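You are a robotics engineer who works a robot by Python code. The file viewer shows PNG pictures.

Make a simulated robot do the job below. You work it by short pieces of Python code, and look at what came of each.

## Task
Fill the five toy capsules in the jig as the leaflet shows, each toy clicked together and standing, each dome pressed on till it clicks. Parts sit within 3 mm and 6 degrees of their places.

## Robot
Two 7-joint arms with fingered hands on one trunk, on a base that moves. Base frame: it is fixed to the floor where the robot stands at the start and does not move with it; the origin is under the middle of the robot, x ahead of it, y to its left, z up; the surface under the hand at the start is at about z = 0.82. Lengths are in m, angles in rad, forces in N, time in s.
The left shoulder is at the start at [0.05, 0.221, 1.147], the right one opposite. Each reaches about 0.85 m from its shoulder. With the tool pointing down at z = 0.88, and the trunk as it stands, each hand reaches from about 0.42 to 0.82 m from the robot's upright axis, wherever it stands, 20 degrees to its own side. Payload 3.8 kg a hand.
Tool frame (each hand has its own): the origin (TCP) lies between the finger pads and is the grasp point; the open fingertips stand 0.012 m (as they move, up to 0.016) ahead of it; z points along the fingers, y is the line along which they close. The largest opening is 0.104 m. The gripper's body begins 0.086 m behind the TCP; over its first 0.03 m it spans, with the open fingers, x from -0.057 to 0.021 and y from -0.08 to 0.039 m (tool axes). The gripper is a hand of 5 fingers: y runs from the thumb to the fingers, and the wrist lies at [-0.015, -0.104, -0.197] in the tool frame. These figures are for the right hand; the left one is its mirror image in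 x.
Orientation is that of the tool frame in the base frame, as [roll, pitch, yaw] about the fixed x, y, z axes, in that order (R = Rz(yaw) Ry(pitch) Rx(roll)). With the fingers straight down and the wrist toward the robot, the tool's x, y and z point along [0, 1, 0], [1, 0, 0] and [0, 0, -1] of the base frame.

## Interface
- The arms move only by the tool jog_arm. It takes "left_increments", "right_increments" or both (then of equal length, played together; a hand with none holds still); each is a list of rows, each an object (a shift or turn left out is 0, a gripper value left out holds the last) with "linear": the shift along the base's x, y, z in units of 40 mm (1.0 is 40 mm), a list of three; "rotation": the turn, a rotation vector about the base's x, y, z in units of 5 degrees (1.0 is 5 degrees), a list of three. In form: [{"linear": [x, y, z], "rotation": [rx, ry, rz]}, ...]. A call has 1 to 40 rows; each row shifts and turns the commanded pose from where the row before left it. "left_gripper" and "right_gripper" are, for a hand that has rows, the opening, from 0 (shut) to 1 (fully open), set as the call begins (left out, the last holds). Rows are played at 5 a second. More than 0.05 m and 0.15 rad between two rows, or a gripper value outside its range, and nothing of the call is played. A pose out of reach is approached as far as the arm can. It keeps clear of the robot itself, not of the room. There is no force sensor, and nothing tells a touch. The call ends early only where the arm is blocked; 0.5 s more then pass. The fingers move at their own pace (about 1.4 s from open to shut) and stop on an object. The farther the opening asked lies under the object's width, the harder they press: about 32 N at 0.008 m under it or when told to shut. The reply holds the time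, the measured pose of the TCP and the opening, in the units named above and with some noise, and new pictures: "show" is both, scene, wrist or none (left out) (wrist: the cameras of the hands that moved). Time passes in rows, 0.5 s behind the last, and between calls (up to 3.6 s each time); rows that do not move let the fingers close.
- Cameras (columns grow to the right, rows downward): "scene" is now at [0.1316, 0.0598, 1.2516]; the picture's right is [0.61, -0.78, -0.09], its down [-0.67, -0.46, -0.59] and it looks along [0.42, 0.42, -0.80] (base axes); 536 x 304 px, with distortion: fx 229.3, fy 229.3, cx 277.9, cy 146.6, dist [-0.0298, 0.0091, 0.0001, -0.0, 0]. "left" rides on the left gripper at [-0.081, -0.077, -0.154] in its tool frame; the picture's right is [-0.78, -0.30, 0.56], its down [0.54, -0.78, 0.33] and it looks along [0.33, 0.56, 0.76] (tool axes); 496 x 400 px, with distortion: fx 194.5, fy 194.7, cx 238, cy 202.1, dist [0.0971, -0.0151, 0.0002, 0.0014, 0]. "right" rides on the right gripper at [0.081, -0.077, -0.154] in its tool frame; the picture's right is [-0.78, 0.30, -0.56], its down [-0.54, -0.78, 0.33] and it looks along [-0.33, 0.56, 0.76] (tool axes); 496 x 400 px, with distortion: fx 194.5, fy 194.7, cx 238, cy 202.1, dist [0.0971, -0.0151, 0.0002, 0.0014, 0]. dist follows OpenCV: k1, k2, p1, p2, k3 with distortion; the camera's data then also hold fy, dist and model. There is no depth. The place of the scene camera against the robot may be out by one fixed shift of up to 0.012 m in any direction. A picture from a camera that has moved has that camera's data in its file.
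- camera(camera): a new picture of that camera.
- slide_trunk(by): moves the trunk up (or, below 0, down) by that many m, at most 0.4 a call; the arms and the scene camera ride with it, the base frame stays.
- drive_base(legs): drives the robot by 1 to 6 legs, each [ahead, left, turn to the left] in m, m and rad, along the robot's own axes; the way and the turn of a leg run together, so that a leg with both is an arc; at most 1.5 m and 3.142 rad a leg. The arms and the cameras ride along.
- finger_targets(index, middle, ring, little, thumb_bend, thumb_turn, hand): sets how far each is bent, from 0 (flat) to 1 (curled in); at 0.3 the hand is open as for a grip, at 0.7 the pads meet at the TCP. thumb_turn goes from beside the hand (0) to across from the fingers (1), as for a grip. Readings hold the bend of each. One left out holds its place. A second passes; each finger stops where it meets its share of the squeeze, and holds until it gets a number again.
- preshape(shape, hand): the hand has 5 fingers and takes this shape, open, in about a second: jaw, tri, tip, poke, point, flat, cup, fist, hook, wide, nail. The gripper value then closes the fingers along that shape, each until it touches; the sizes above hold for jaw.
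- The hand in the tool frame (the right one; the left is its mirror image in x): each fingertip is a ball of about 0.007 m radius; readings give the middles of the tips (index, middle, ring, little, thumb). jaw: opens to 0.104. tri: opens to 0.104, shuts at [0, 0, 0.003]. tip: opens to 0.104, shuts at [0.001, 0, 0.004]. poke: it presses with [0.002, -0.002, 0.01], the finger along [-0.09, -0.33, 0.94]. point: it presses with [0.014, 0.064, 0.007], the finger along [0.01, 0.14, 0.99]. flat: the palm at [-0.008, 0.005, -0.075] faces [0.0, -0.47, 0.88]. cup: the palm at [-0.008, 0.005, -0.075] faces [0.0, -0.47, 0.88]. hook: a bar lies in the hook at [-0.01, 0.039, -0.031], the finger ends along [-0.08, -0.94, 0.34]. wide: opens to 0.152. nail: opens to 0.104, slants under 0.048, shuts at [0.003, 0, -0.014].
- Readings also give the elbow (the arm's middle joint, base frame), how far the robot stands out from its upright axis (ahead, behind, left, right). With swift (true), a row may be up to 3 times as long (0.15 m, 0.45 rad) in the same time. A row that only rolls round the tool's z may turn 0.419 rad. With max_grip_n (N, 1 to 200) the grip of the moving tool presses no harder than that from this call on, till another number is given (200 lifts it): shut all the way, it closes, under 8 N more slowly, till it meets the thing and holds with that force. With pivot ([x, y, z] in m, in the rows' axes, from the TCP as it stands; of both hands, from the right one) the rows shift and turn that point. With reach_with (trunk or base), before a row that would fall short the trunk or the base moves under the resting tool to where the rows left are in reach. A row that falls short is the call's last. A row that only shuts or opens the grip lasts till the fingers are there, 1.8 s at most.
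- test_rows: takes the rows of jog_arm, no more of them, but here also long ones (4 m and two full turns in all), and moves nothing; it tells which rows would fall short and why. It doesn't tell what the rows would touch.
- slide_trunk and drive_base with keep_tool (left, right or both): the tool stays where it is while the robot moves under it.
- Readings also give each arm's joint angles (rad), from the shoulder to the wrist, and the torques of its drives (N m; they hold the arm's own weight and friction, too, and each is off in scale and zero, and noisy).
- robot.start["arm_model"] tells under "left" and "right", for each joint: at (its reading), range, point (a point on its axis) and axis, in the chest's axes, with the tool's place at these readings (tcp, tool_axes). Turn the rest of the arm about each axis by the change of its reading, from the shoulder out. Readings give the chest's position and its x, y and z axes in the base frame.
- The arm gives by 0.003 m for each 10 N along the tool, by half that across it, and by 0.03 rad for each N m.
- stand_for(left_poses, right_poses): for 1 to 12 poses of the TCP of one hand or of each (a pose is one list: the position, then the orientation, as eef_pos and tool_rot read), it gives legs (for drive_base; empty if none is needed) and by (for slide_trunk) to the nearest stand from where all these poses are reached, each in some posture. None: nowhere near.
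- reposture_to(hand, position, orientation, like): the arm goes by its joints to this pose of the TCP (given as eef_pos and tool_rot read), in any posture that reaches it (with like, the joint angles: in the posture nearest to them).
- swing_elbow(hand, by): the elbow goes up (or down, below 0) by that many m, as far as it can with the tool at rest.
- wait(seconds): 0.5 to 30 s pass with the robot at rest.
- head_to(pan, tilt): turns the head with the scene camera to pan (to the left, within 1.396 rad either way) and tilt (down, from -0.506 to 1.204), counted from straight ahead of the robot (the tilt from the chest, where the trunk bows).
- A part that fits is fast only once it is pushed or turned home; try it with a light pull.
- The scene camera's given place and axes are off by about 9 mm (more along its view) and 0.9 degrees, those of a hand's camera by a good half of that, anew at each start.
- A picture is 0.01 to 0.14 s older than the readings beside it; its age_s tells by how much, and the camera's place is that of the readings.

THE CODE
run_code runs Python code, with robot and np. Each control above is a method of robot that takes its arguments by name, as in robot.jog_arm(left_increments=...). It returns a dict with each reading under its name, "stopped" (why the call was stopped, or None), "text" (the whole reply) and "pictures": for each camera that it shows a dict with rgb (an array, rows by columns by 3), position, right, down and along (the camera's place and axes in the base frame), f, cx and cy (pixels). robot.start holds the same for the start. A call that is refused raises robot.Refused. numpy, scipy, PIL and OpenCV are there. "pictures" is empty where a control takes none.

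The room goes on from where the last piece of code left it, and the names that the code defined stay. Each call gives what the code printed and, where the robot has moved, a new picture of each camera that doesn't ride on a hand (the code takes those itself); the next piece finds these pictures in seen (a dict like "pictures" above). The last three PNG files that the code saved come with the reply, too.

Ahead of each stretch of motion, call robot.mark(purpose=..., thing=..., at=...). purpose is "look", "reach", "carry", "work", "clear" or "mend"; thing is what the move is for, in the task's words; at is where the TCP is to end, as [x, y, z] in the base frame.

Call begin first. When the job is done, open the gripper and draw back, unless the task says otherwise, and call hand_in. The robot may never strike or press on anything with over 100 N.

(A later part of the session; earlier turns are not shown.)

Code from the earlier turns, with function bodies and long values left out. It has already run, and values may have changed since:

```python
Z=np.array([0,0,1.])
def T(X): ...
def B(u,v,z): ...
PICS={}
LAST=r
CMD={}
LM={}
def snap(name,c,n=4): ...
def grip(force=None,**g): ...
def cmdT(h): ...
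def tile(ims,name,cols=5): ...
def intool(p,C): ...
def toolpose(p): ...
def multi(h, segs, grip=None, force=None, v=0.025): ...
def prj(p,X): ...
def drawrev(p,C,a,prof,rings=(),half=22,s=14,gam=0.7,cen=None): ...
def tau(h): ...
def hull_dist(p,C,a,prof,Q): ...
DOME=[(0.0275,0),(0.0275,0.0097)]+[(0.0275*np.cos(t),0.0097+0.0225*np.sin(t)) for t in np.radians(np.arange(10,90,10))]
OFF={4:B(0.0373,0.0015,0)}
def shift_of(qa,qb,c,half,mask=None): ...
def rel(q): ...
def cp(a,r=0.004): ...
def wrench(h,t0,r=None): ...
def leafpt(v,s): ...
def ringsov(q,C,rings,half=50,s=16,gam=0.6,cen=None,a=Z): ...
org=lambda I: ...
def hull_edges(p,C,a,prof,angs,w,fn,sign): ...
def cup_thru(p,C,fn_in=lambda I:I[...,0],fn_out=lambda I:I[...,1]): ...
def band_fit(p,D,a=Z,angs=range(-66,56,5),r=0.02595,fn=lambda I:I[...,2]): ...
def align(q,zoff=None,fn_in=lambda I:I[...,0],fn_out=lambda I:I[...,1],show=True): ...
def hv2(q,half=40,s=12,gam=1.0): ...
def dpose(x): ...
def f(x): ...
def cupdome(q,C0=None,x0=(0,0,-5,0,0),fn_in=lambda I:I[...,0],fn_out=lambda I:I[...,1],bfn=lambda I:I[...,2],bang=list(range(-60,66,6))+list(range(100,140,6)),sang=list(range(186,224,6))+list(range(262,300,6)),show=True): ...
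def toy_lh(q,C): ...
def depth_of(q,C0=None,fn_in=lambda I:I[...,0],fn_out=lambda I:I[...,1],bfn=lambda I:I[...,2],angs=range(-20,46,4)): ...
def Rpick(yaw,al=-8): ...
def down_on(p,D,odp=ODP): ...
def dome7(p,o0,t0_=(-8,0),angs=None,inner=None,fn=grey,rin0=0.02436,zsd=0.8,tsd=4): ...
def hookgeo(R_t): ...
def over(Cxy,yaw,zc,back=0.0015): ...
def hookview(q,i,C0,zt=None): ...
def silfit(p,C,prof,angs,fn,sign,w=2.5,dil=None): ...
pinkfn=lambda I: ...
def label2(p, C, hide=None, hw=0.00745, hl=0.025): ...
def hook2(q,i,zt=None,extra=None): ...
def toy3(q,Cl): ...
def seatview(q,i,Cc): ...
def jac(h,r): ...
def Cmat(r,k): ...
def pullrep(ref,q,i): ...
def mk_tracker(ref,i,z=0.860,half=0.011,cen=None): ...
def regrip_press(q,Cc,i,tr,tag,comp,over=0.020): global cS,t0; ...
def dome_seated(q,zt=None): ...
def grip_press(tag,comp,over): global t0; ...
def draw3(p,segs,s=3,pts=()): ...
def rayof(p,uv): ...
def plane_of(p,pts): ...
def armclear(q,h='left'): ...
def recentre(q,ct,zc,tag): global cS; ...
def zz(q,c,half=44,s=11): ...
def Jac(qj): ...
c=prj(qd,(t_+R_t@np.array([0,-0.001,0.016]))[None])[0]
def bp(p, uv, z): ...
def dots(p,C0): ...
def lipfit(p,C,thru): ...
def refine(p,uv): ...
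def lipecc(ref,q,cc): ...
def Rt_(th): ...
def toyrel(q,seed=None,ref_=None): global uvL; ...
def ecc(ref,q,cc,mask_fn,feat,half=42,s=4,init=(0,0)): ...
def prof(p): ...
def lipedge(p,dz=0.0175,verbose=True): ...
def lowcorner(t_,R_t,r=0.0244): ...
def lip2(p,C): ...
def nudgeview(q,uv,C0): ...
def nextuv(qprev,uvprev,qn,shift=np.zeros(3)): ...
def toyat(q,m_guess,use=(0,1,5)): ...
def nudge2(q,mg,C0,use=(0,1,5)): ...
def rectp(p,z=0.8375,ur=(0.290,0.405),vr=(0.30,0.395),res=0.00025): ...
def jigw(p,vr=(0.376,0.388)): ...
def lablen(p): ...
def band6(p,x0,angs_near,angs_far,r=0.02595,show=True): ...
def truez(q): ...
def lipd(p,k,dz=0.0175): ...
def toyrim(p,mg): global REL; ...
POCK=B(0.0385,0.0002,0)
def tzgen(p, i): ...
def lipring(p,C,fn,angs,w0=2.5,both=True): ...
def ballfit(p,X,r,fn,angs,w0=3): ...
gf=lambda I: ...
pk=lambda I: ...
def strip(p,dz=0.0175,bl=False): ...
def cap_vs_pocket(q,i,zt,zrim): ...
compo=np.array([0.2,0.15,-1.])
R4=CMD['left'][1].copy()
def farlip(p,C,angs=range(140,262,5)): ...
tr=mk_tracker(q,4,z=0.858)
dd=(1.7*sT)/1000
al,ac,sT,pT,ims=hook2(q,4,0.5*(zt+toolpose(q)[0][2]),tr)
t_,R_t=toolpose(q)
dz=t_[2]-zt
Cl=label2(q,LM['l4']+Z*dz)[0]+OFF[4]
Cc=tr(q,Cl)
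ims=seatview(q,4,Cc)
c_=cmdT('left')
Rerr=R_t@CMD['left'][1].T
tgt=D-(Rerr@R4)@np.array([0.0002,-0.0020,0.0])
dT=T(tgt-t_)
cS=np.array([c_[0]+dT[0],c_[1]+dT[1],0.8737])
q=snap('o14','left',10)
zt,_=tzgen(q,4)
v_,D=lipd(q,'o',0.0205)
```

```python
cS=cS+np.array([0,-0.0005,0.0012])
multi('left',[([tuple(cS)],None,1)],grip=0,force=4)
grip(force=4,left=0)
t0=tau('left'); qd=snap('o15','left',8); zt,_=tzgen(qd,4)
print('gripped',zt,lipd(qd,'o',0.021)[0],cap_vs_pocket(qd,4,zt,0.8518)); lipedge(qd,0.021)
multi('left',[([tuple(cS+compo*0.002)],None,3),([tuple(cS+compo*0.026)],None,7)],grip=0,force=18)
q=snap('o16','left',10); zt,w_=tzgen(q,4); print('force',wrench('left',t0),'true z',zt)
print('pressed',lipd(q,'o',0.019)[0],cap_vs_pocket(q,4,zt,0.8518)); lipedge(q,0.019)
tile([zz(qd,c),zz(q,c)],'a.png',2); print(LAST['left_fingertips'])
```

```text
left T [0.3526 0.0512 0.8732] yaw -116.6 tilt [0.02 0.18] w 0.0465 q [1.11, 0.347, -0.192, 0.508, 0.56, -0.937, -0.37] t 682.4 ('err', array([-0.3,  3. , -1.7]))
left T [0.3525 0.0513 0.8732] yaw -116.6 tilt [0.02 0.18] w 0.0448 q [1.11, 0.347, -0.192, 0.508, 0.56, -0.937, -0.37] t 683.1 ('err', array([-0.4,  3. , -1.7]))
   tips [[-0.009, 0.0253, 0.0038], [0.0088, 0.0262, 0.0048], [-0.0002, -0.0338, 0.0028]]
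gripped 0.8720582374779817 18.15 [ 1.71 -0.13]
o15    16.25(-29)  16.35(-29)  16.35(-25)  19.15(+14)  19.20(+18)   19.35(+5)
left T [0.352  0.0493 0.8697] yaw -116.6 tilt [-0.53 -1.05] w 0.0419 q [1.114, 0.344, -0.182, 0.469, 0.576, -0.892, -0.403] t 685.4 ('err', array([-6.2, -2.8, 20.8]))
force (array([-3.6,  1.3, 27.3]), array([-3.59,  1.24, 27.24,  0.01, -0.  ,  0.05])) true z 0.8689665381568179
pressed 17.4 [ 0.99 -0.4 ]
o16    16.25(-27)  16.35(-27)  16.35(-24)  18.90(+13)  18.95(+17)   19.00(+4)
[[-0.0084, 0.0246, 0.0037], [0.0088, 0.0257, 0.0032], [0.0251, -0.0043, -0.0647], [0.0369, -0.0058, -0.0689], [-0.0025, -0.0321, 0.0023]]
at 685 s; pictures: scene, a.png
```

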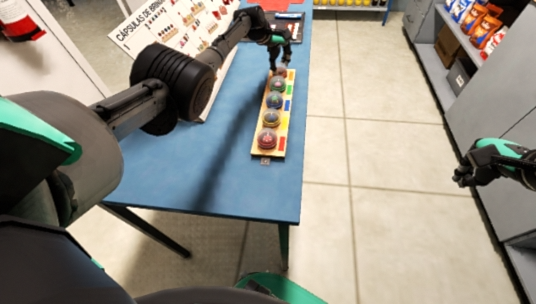

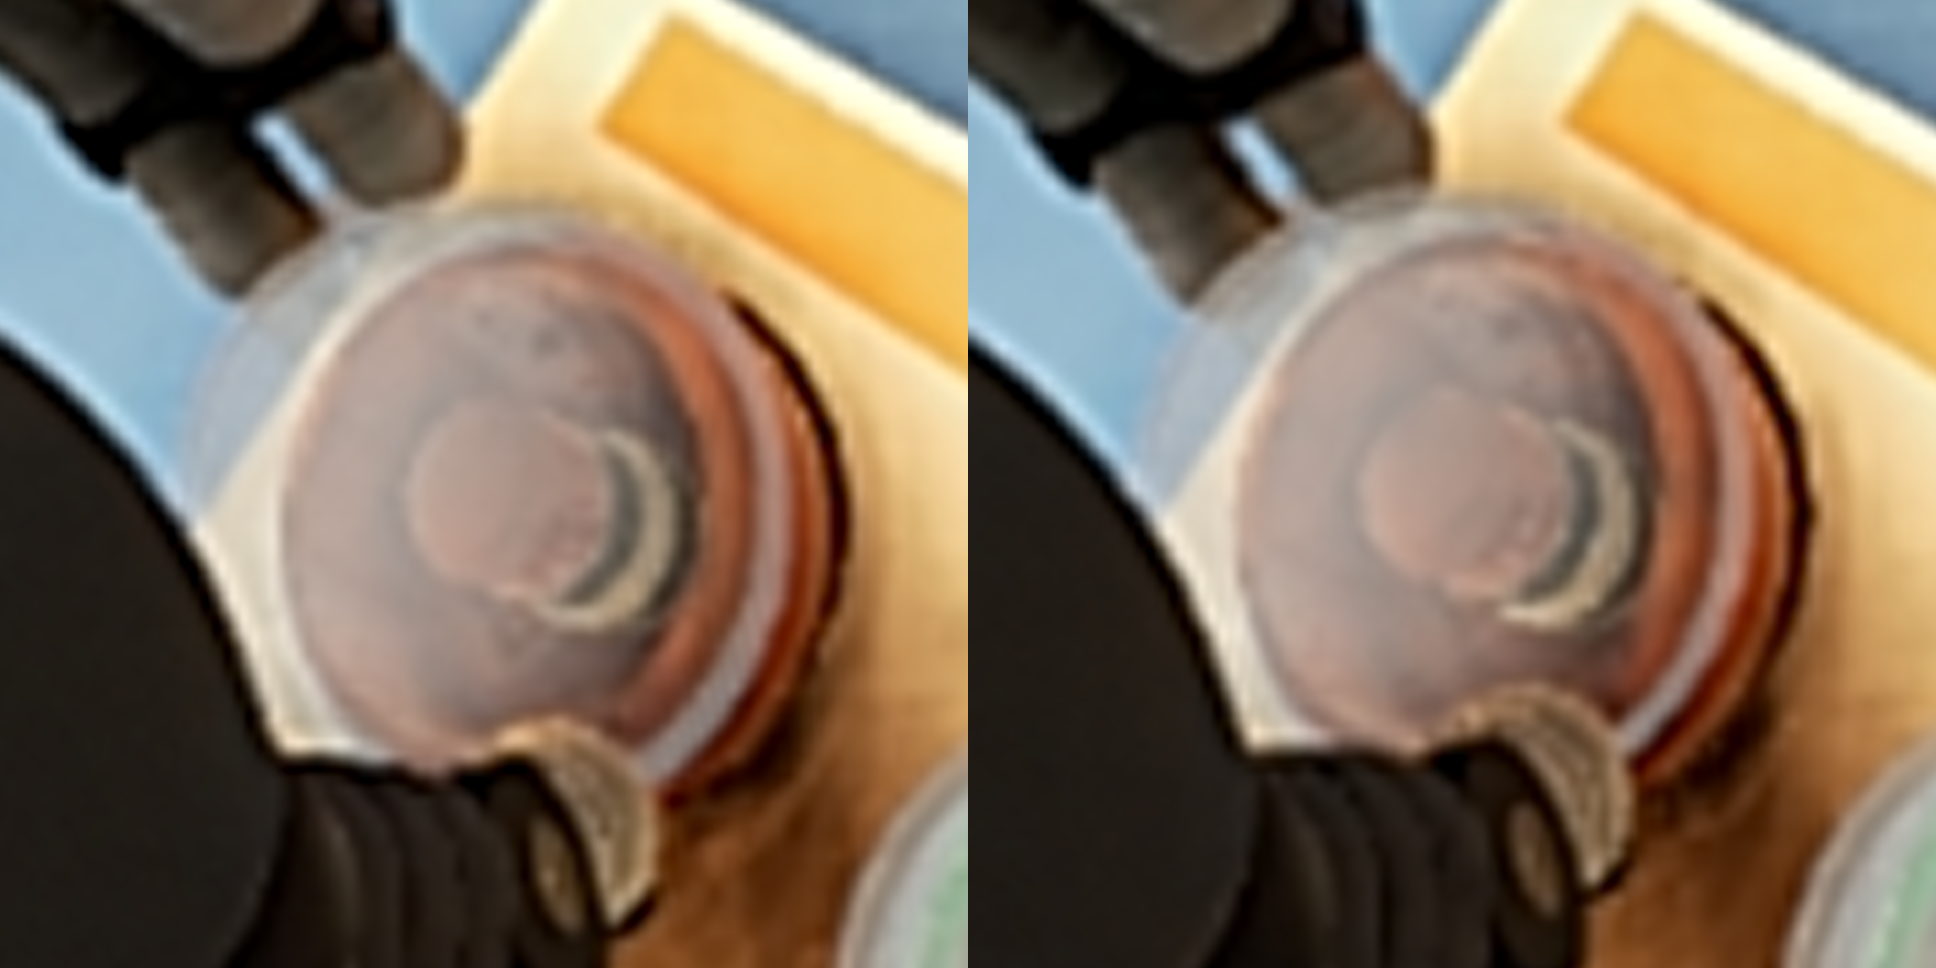

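```python
for nm,dz_ in (('o2',0.0175),('o3',0.0165),('o4',0.0155),('o6',0.014),('o7',0.016),('o14',0.0195),('o15',0.0205),('o16',0.0185)):
    p_=PICS[nm]; t_,R_t=toolpose(p_); angs=list(range(-64,48,8))
    D,rms,Q=band_fit(p_,t_+R_t@np.array([0,-0.0015,dz_]),angs=angs,fn=lambda I:I[...,2])
    print(nm.ljust(4),np.round(hull_dist(p_,D,Z,[(0.02595,0)],Q),1),(intool(p_,D)*1000).round(1))
```

```text
o2   [ 0.4  0.4 -0.1 -0.1 -0.1  0.  -0.2 -0.2 -0.1 -0.   0.1  0.1  0.1  0.3] [-1.5 -1.5 17.5]
o3   [ 0.4  0.3  0.  -0.4 -0.1 -0.  -0.1 -0.1 -0.  -0.  -0.   0.1  0.1  0.2] [ 0.4 -1.9 16.5]
o4   [-0.1  0.2 -0.4 -0.2  0.1  0.7  0.  -0.  -0.  -0.   0.1 -0.1 -0.  -0. ] [ 1.2 -1.1 15.5]
o6   [-0.5  0.1 -0.2 -0.1  0.1  0.4  0.1  0.   0.1  0.  -0.1 -0.2 -0.  -0.1] [ 1.4 -1.  14. ]
o7   [ 0.   0.3 -0.  -0.4  0.1  0.2 -0.1 -0.1 -0.1 -0.1  0.   0.   0.   0.2] [ 0.8 -2.  16. ]
o14  [ 0.1  0.2 -0.2 -0.   0.2  0.2 -0.1 -0.2 -0.2 -0.1  0.1 -0.   0.1  0.1] [ 0.1 -1.5 19.5]
o15  [ 0.1 -0.1 -0.1  0.1  0.6  0.1 -0.1 -0.2 -0.2 -0.   0.1 -0.   0.   0.1] [ 0.2 -2.3 20.5]
o16  [-0.   0.1 -0.4 -0.1  0.4  0.8 -0.1 -0.1 -0.1  0.   0.1 -0.1  0.  -0. ] [-0.5 -1.8 18.5]
at 685 s; pictures: none, as the robot has not moved
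```

```python
multi('left',[([tuple(cS+compo*0.026+np.array([0.0002,0.001,-0.007]))],None,3)])
q=snap('o17','left',8); zt,w_=tzgen(q,4); print('force',wrench('left',t0)[0],'true z',zt,lipd(q,'o',0.018)[0]); lipedge(q,0.018)
multi('left',[([tuple(cS+np.array([0,0,-0.0022]))],None,9)])
grip(force=4,left=0)
qa=snap('o18','left',8); za,_=tzgen(qa,4); print('relaxed',za,lipd(qa,'o',0.019)[0],cap_vs_pocket(qa,4,za,0.8505)); lipedge(qa,0.019)
multi('left',[([tuple(cS+np.array([0,0,0.0022]))],None,4)])
q=snap('o19','left',10); zb,_=tzgen(q,4); print('lifted',zb,lipd(q,'o',0.019)[0]); lipedge(q,0.019)
pullrep(qa,q,4)
tile([zz(qa,c),zz(q,c)],'a.png',2)
```

```text
left T [0.3517 0.0493 0.8688] yaw -116.6 tilt [-0.63 -1.38] w 0.0425 q [1.131, 0.339, -0.18, 0.429, 0.579, -0.873, -0.419] t 686.3 ('err', array([-6.6, -3.9, 26.9]))
force [-2.8  2.9 35.6] true z 0.8676825995590753 17.4
o17    18.85(+29)  16.50(-26)  16.60(-23)  18.90(+15)  18.90(+20)   19.00(+5)
left T [0.3522 0.0486 0.872 ] yaw -116.5 tilt [-0.06  0.04] w 0.0407 q [1.115, 0.346, -0.187, 0.492, 0.56, -0.93, -0.379] t 688.3 ('err', array([-0.7,  0.4, -0.7]))
left T [0.3521 0.0489 0.8721] yaw -116.5 tilt [-0.06  0.05] w 0.0413 q [1.117, 0.346, -0.187, 0.49, 0.56, -0.929, -0.38] t 689.0 ('err', array([-0.9,  0.6, -0.6]))
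   tips [[-0.0087, 0.0252, 0.0044], [0.0088, 0.0262, 0.0041], [-0.0003, -0.0332, 0.0033]]
relaxed 0.8711393760908377 17.8 [ 1.95 -1.43]
o18    16.35(-26)  16.45(-26)  16.50(-23)  18.90(+12)  19.00(+16)   16.25(-4)
left T [0.354  0.049  0.8754] yaw -116.6 tilt [-0.    0.33] w 0.0422 q [1.115, 0.349, -0.187, 0.503, 0.559, -0.942, -0.374] t 690.3 ('err', array([ 1.1,  0.7, -1.7]))
lifted 0.8744325806953398 18.6
o19    19.95(+27)  17.55(-25)  17.60(-22)  19.90(+14)  19.95(+18)   20.10(+4)
o19 toy px [1.96 0.55] label px [1.57 0.2 ] TCP rise mm 3.3
at 690 s; pictures: scene, a.png
```

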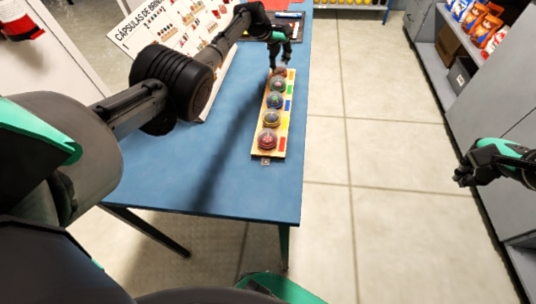

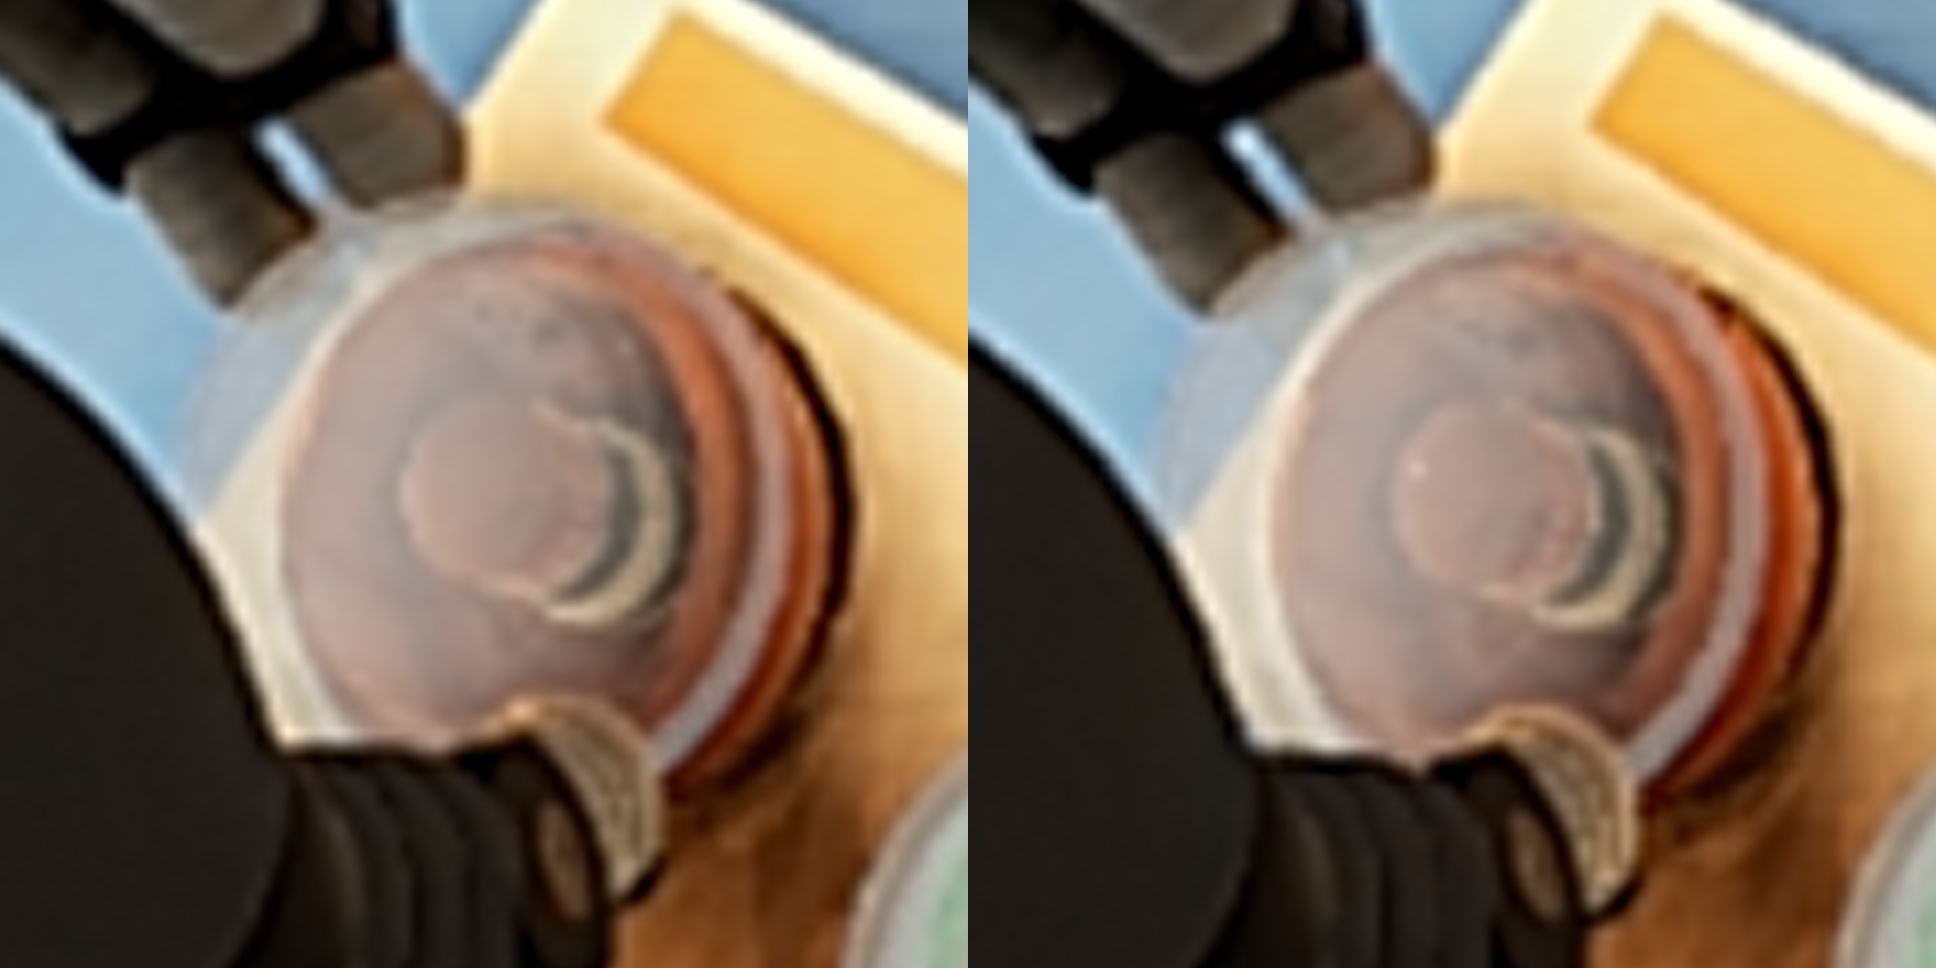

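```python
robot.mark(purpose='mend',thing='dome of the orange capsule: press on its top till it clicks',at=[float(x) for x in B(0.351,0.051,0.893)])
cS=cS+np.array([-0.0016,0.0012,0])
multi('left',[([(cS[0],cS[1],0.8728)],None,4)])
grip(force=4,left=0.57)
q=snap('o20','left',10); zt,_=tzgen(q,4)
v_,D=lipd(q,'o',0.0195); print(zt,v_,'dome in tool',(intool(q,D)*1000).round(2),cap_vs_pocket(q,4,zt,0.8518)); lipedge(q,0.0195)
ct=intool(q,D); dd=T(toolpose(q)[1]@np.array([ct[0]-0.0015,ct[1]-0.001,0])); cP=np.array([cS[0]+dd[0],cS[1]+dd[1],0.9035]); print(cP)
multi('left',[([(cS[0],cS[1],0.890),tuple(cP)],None,4)])
grip(force=24,left=0)
q=snap('o21','left',10); zt,_=tzgen(q,4); t_,R_t=toolpose(q); dz=t_[2]-zt
Lb=label2(q,LM['l4']+Z*dz)[0]; D0=Lb+POCK; D0[2]=0.8518+dz
D,rms,Q=band_fit(q,D0,angs=range(-36,44,4),fn=lambda I:I[...,2]); print(zt,'dome in tool',(intool(q,D)*1000).round(2),rms,T(D-Lb-POCK))
cc=prj(q,D[None])[0]; im=drawrev(q,D,Z,DOME,rings=[(0.02595,0)],half=40,s=12,gam=0.9,cen=cc); tile([im],'a.png',1); print(LAST['left_fingertips'])
```

```text
left T [0.3517 0.0508 0.873 ] yaw -116.6 tilt [0.07 0.14] w 0.0425 q [1.108, 0.344, -0.188, 0.506, 0.555, -0.934, -0.37] t 692.1 ('err', array([0.4, 1.4, 0.2]))
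left T [0.3518 0.051  0.8714] yaw -116.6 tilt [-0.04  0.18] w 0.0595 q [1.105, 0.344, -0.188, 0.506, 0.557, -0.934, -0.37] t 693.7 ('err', array([ 0.5,  1.5, -1.4]))
   tips [[-0.0088, 0.0356, 0.0035], [0.0093, 0.0369, 0.0045], [-0.0003, -0.0387, 0.0034]]
0.8688418989084894 17.2 dome in tool [ 0.13 -3.77 19.5 ] [1.01 2.8 ]
o20    15.55(-24)  15.55(-25)  15.55(-22)  17.85(+13)  17.95(+17)   18.25(+4)
[0.3522 0.0543 0.9035]
left T [0.3524 0.0563 0.902 ] yaw -116.6 tilt [0.07 0.21] w 0.0595 q [1.052, 0.377, -0.185, 0.696, 0.543, -1.054, -0.298] t 695.7 ('err', array([ 0.2,  2. , -1.5]))
left T [0.3524 0.0563 0.9022] yaw -116.6 tilt [0.07 0.2 ] w 0.0 q [1.052, 0.379, -0.185, 0.696, 0.543, -1.054, -0.298] t 698.3 ('err', array([ 0.2,  2. , -1.3]))
   tips [[-0.0075, 0.002, 0.0042], [0.0087, 0.0017, 0.0037], [-0.0002, -0.006, 0.0033]]
0.9008735887504181 dome in tool [ 1.02  0.26 49.07] 0.12281980450756656 [0.0014 0.003  0.0143]
[[-0.0075, 0.002, 0.0042], [0.0087, 0.0017, 0.0037], [0.0251, -0.0068, -0.0555], [0.0362, -0.008, -0.0624], [-0.0002, -0.006, 0.0033]]
at 698 s; pictures: scene, a.png
```

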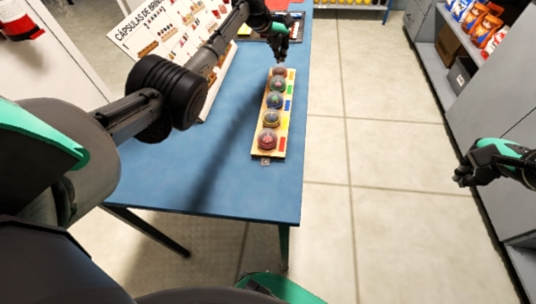

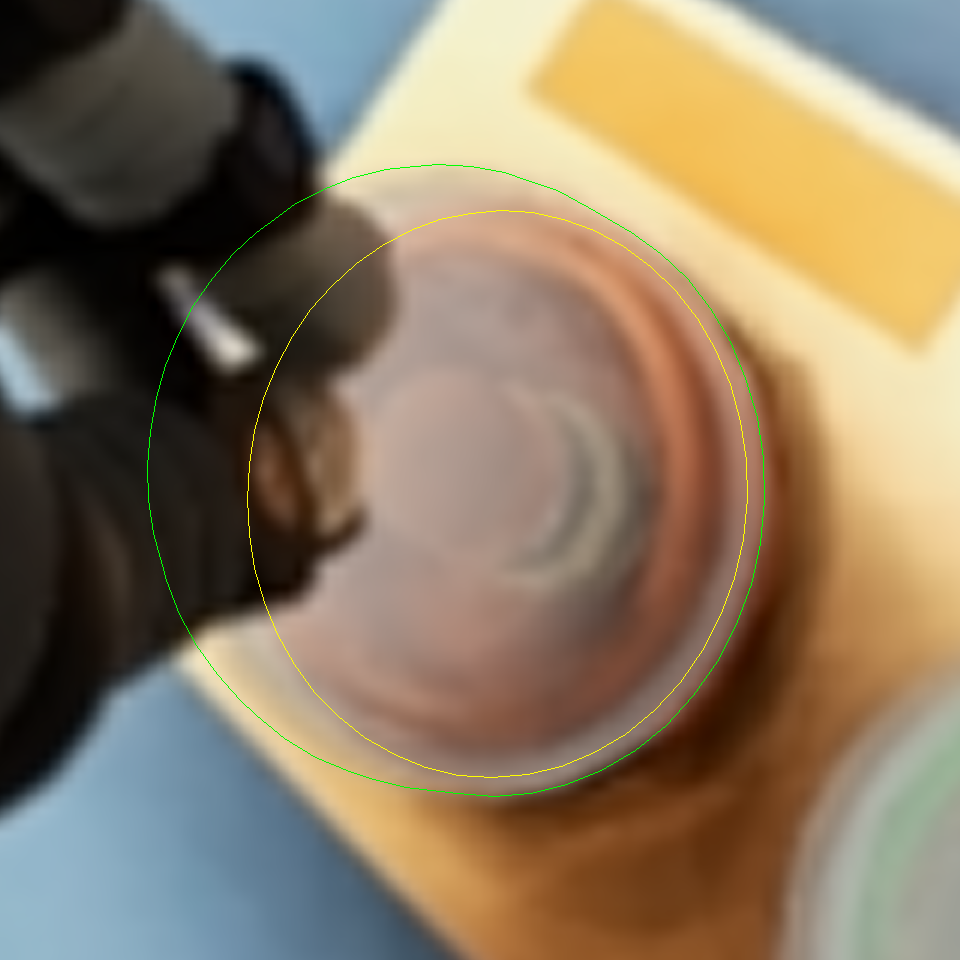

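```python
qtop=q; dd=T(R_t@np.array([0.0006,0.0008,0])); cP=np.array([cP[0]+dd[0],cP[1]+dd[1],0.8962]); compo=np.array([0.16,0.15,-1.])
t0=tau('left')
multi('left',[([tuple(cP)],None,3),([tuple(cP+compo*0.011)],None,4)])
def topview(q,i,tag=''):
    zt,_=tzgen(q,i); t_,R_t=toolpose(q); dz=t_[2]-zt; Lb=label2(q,LM['l%d'%i]+Z*dz)[0]
    v_,D=lipd(q,'rybgo'[i],zt-0.8518); print(q['name'],'true z %.4f'%zt,'read %.4f'%t_[2],'force',wrench('left',t0,q['r'])[0],'lip',v_,'rim-pocket',(T(D-Lb-POCK)[:2]*1000).round(2),'in tool',(intool(q,D)*1000).round(1)); lipedge(q,zt-0.8518)
topview(qtop,4)
q=snap('o22','left',10); topview(q,4); print(LAST['left_fingertips'])
tile([zz(qtop,cc-[2,2],40,12),zz(q,cc-[2,2],40,12)],'a.png',2)
```

```text
left T [0.3522 0.054  0.8923] yaw -116.7 tilt [-0.42 -0.42] w 0.0 q [1.052, 0.372, -0.18, 0.658, 0.552, -1.011, -0.321] t 700.0 ('err', array([-2. , -1. ,  7.1]))
o21 true z 0.9009 read 0.9022 force [0. 0. 0.] lip 17.2 rim-pocket [1.42 3.07] in tool [ 1.   0.2 49.1]
o21    18.45(+22)  18.55(+10)  16.70(-10)  17.90(+12)  18.05(+17)   18.25(+4)
o22 true z 0.8909 read 0.8923 force [-0.9 -0.1 10.3] lip 17.25 rim-pocket [1.62 3.1 ] in tool [ 0.3 -1.2 39.1]
o22    18.40(+23)  15.55(-14)  15.55(-12)  18.00(+13)  18.15(+17)   18.45(+5)
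[[-0.0075, 0.002, 0.0042], [0.0091, -0.0001, 0.0038], [0.0249, -0.0038, -0.0657], [0.0377, -0.0059, -0.0703], [0.0002, -0.0024, 0.0013]]
at 700 s; pictures: scene, a.png
```

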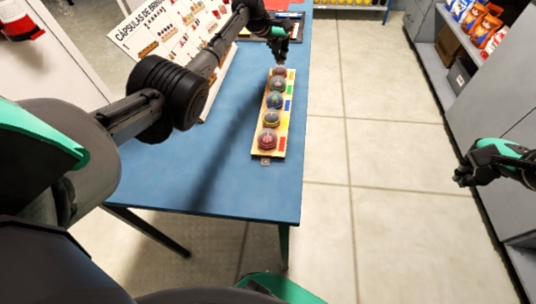

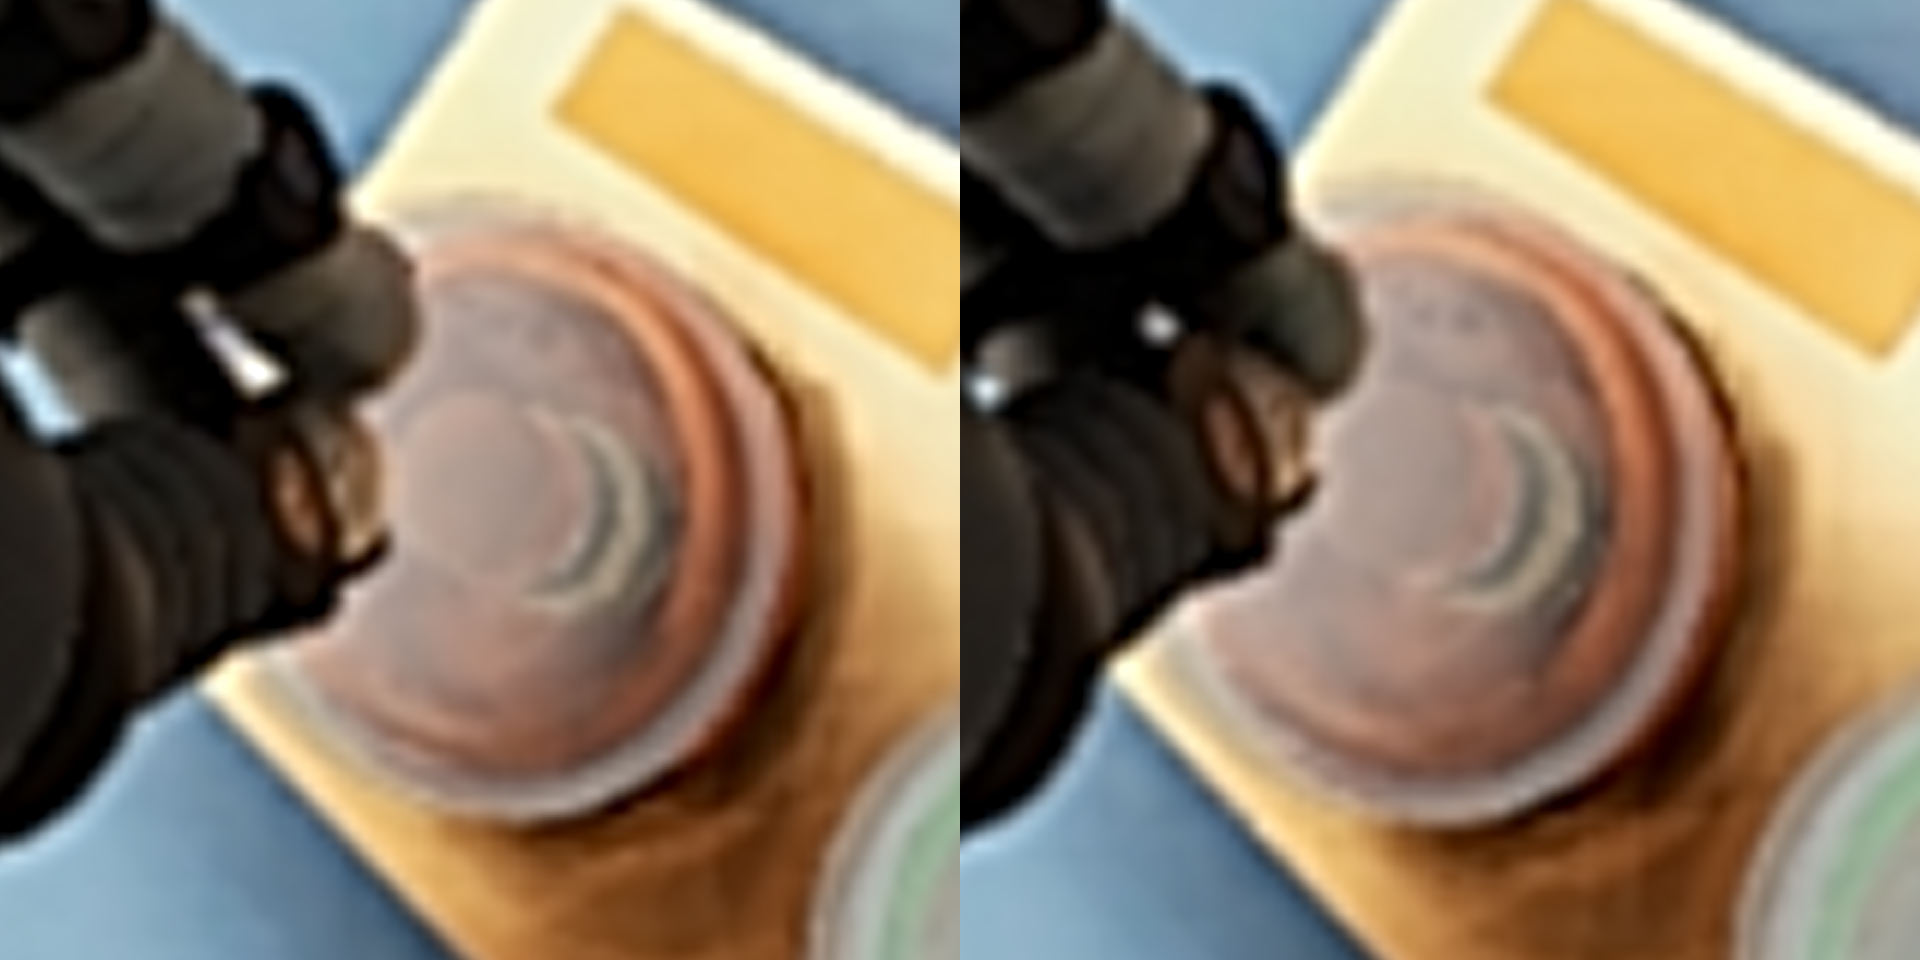

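```python
multi('left',[([tuple(cP+compo*0.027)],None,6)])
q=snap('o23','left',10); topview(q,4); print(LAST['left_fingertips'])
tile([zz(PICS['o22'],cc-[2,2],40,12),zz(q,cc-[2,2],40,12)],'a.png',2)
```

```text
left T [0.3512 0.0558 0.8911] yaw -116.5 tilt [-0.92 -1.52] w 0.0 q [1.042, 0.372, -0.171, 0.656, 0.562, -0.984, -0.333] t 701.4 ('err', array([-5.5, -1.6, 21.9]))
o23 true z 0.8905 read 0.8911 force [-2.4 -0.  29. ] lip 17.25 rim-pocket [1.5  3.47] in tool [ 0.5 -2.5 38.7]
o23    18.20(+18)  15.55(-19)  15.55(-17)  17.95(+12)  18.10(+16)   18.35(+4)
[[-0.0077, 0.0021, 0.0033], [0.0091, -0.0001, 0.0038], [0.0249, -0.0038, -0.0657], [0.0377, -0.0059, -0.0703], [0.0002, -0.0024, 0.0013]]
at 701 s; pictures: scene, a.png
```

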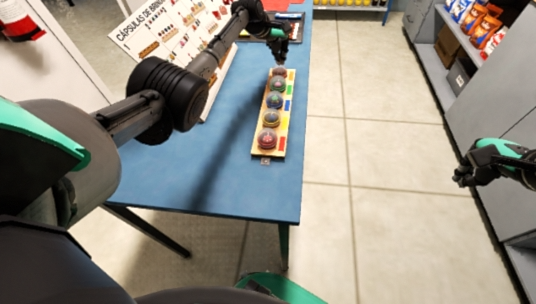

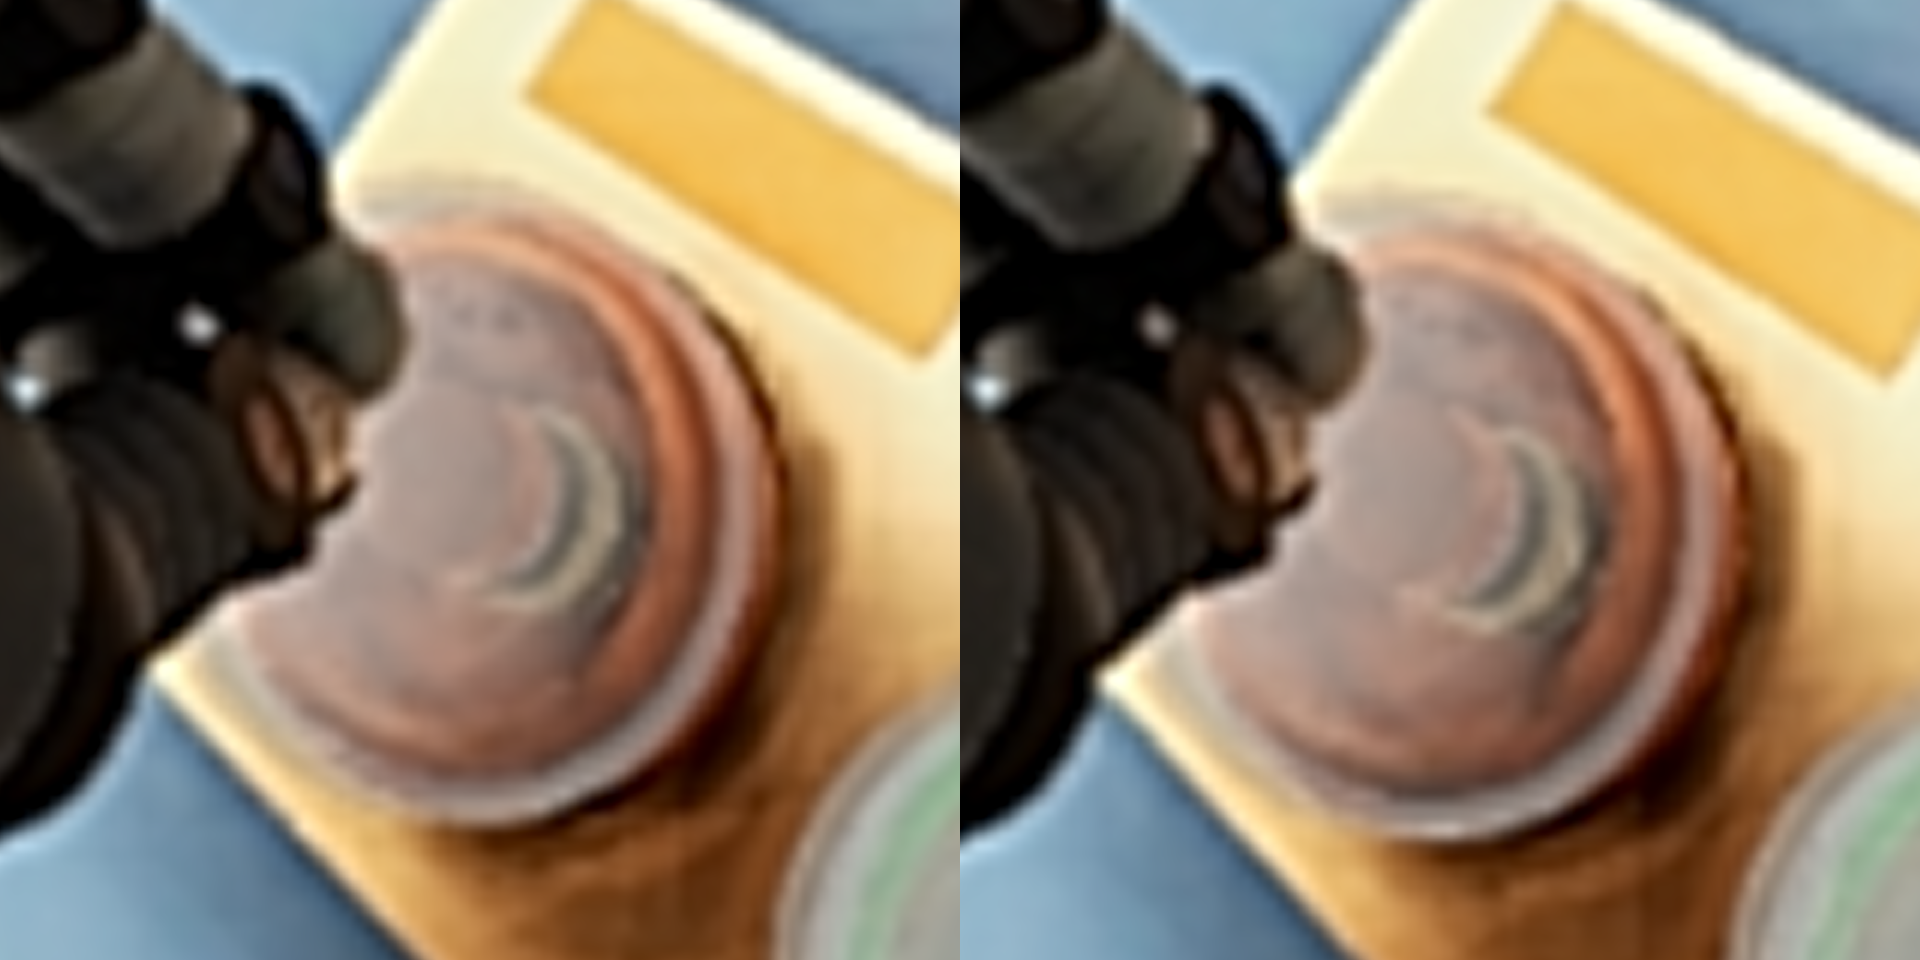

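```python
multi('left',[([tuple(cP+compo*0.027+np.array([0.0005,0.0016,-0.0105]))],None,4)])
q=snap('o24','left',10); topview(q,4); print(LAST['left_fingertips'])
tile([zz(PICS['o23'],cc-[2,2],40,12),zz(q,cc-[2,2],40,12)],'a.png',2)
```

```text
left T [0.3521 0.0557 0.8921] yaw -116.5 tilt [-1.23 -1.99] w 0.0 q [1.042, 0.37, -0.168, 0.648, 0.567, -0.969, -0.34] t 702.5 ('err', array([-5.1, -3.3, 33.4]))
o24 true z 0.8900 read 0.8921 force [-2.2  1.1 41.8] lip 17.15 rim-pocket [1.53 3.46] in tool [ 0.5 -3.1 38.1]
o24    17.95(+17)  15.55(-19)  15.55(-17)  17.90(+12)  18.00(+16)   18.30(+4)
[[-0.0077, 0.0021, 0.0033], [0.0091, -0.0001, 0.0038], [0.0249, -0.0038, -0.0657], [0.0377, -0.0059, -0.0703], [0.0002, -0.0024, 0.0013]]
at 702 s; pictures: scene, a.png
```

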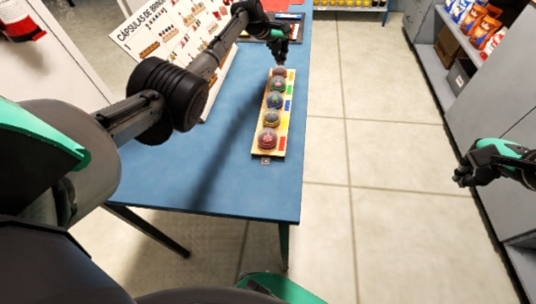

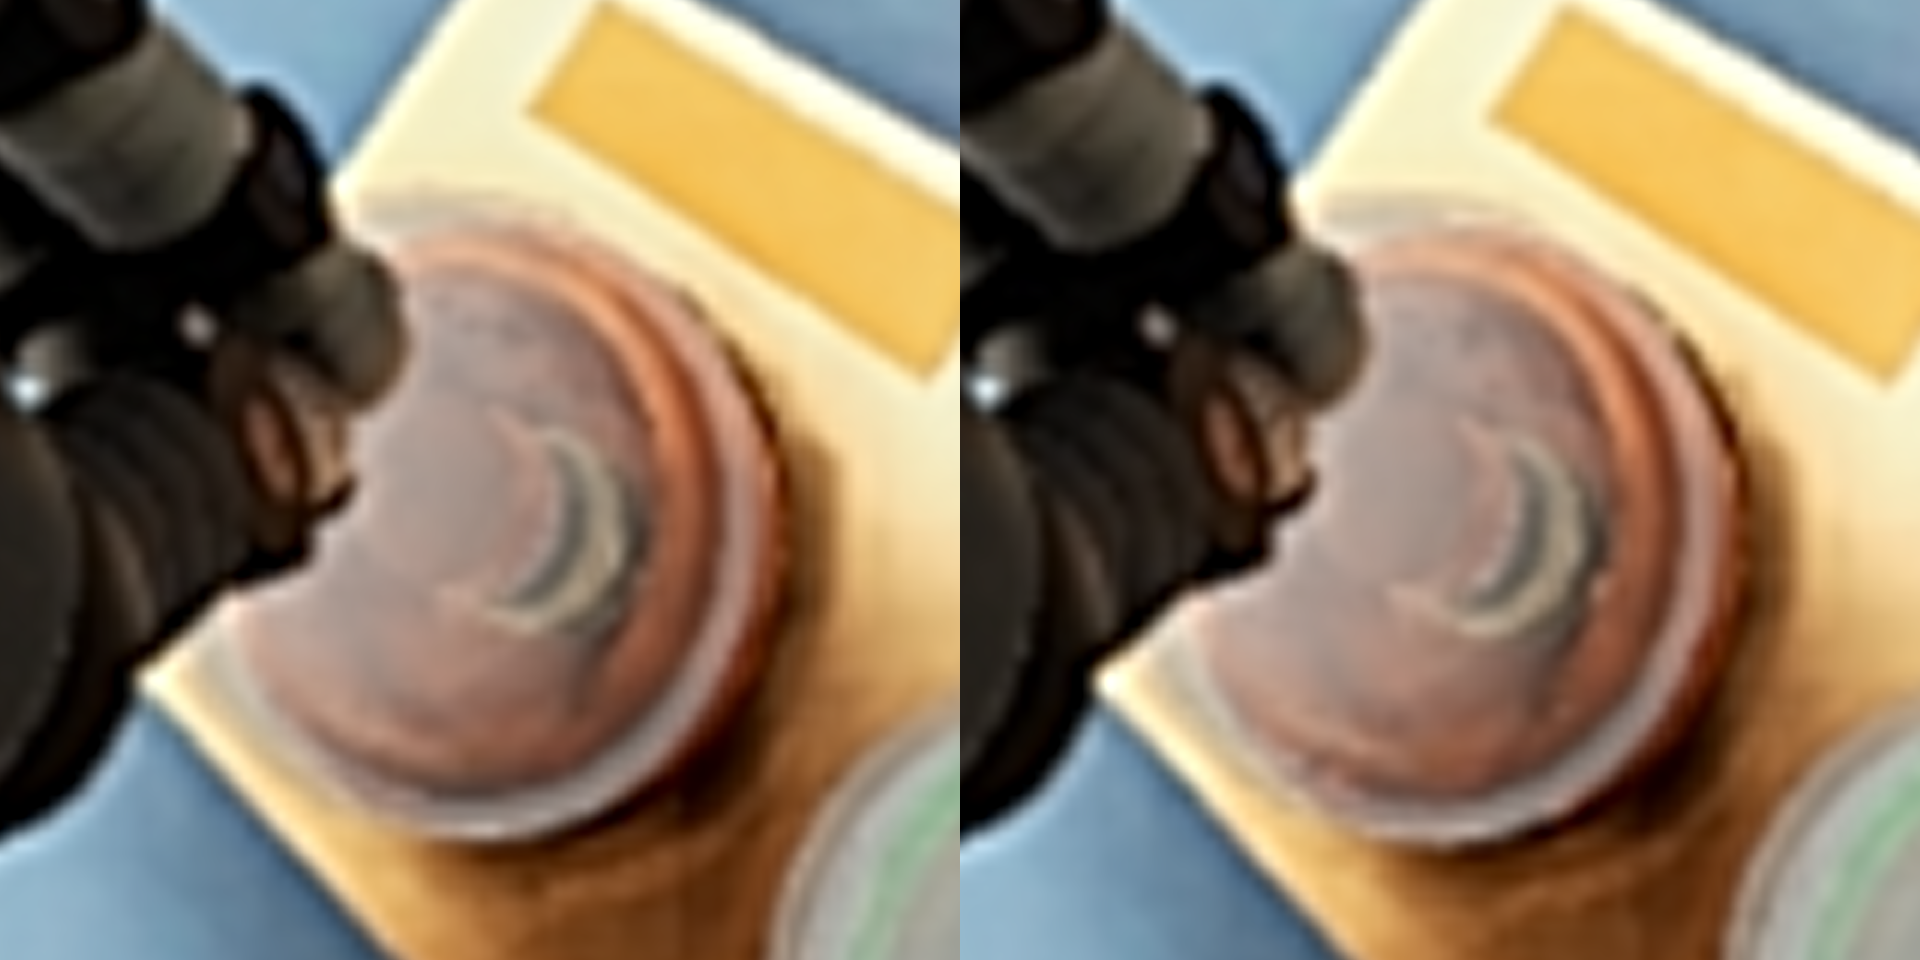

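```python
multi('left',[([tuple(cP)],None,7),([(cP[0],cP[1],0.9035)],None,2)])
grip(force=4,left=0.57)
q=snap('o25','left',8); topview(q,4)
zt,_=tzgen(q,4); v_,D=lipd(q,'o',zt-0.8518); ct=intool(q,D); dd=T(toolpose(q)[1]@np.array([ct[0]-0.0002,ct[1]+0.0022,0])); cS=np.array([cP[0]+dd[0],cP[1]+dd[1],0.8715]); print(cS)
multi('left',[([(cS[0],cS[1],0.888),tuple(cS)],None,4)])
qo=snap('o26','left',8); topview(qo,4)
grip(force=4,left=0)
qa=snap('o27','left',8); topview(qa,4)
multi('left',[([tuple(cS+np.array([-0.0004,-0.0008,0.0042]))],None,4)])
q=snap('o28','left',10); pullrep(qa,q,4); lipedge(q,0.018)
tile([zz(qa,c),zz(q,c)],'a.png',2)
```

```text
left T [0.3524 0.0538 0.9019] yaw -116.5 tilt [-0.02  0.25] w 0.0 q [1.066, 0.374, -0.182, 0.672, 0.539, -1.047, -0.307] t 704.7 ('err', array([-0. ,  0.5, -1.6]))
left T [0.3521 0.0539 0.9016] yaw -116.6 tilt [-0.04  0.27] w 0.0597 q [1.066, 0.374, -0.182, 0.67, 0.541, -1.045, -0.309] t 706.1 ('err', array([-0.3,  0.5, -1.9]))
   tips [[-0.0085, 0.036, 0.004], [0.0086, 0.0354, 0.0039], [0.0, -0.038, 0.0025]]
o25 true z 0.9016 read 0.9016 force [ 0.1  0.  -0.3] lip 17.2 rim-pocket [1.92 2.8 ] in tool [ 0.5 -1.3 49.8]
o25    18.50(+29)  18.60(+16)  16.75(-13)  18.05(+14)  18.15(+19)   18.40(+6)
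[0.3522 0.0524 0.8715]
left T [0.3517 0.0532 0.8711] yaw -116.5 tilt [-0.05  0.28] w 0.0597 q [1.082, 0.349, -0.178, 0.548, 0.55, -0.951, -0.36] t 707.4 ('err', array([-0.5,  0.8, -0.4]))
o26 true z 0.8696 read 0.8711 force [ 0.2 -0.2 -0.2] lip 16.9 rim-pocket [1.43 2.66] in tool [-0.3 -2.3 17.8]
o26    17.95(+27)  15.55(-24)  15.55(-21)  17.85(+15)  17.90(+20)   18.10(+5)
left T [0.3516 0.0532 0.8712] yaw -116.5 tilt [-0.02  0.24] w 0.0455 q [1.08, 0.349, -0.178, 0.55, 0.55, -0.951, -0.36] t 708.5 ('err', array([-0.6,  0.9, -0.3]))
   tips [[-0.0092, 0.0279, 0.0037], [0.0096, 0.0285, 0.0045], [0.0005, -0.0333, 0.0036]]
o27 true z 0.8697 read 0.8712 force [ 0.1 -0.3 -0.1] lip 17.05 rim-pocket [1.38 2.6 ] in tool [-0.  -2.2 17.9]
o27    18.00(+25)  15.55(-26)  15.55(-23)  17.95(+15)  18.05(+20)   18.20(+5)
left T [0.3519 0.053  0.8738] yaw -116.6 tilt [-0.03  0.13] w 0.0459 q [1.084, 0.351, -0.18, 0.555, 0.548, -0.958, -0.356] t 709.6 ('err', array([ 0. ,  1.4, -1.9]))
o28 toy px [-0.04 -0.36] label px [1.16 0.66] TCP rise mm 2.6
o28    15.55(-28)  15.70(-29)  15.70(-25)  18.00(+15)  18.10(+19)   18.40(+4)
at 710 s; pictures: scene, a.png
```

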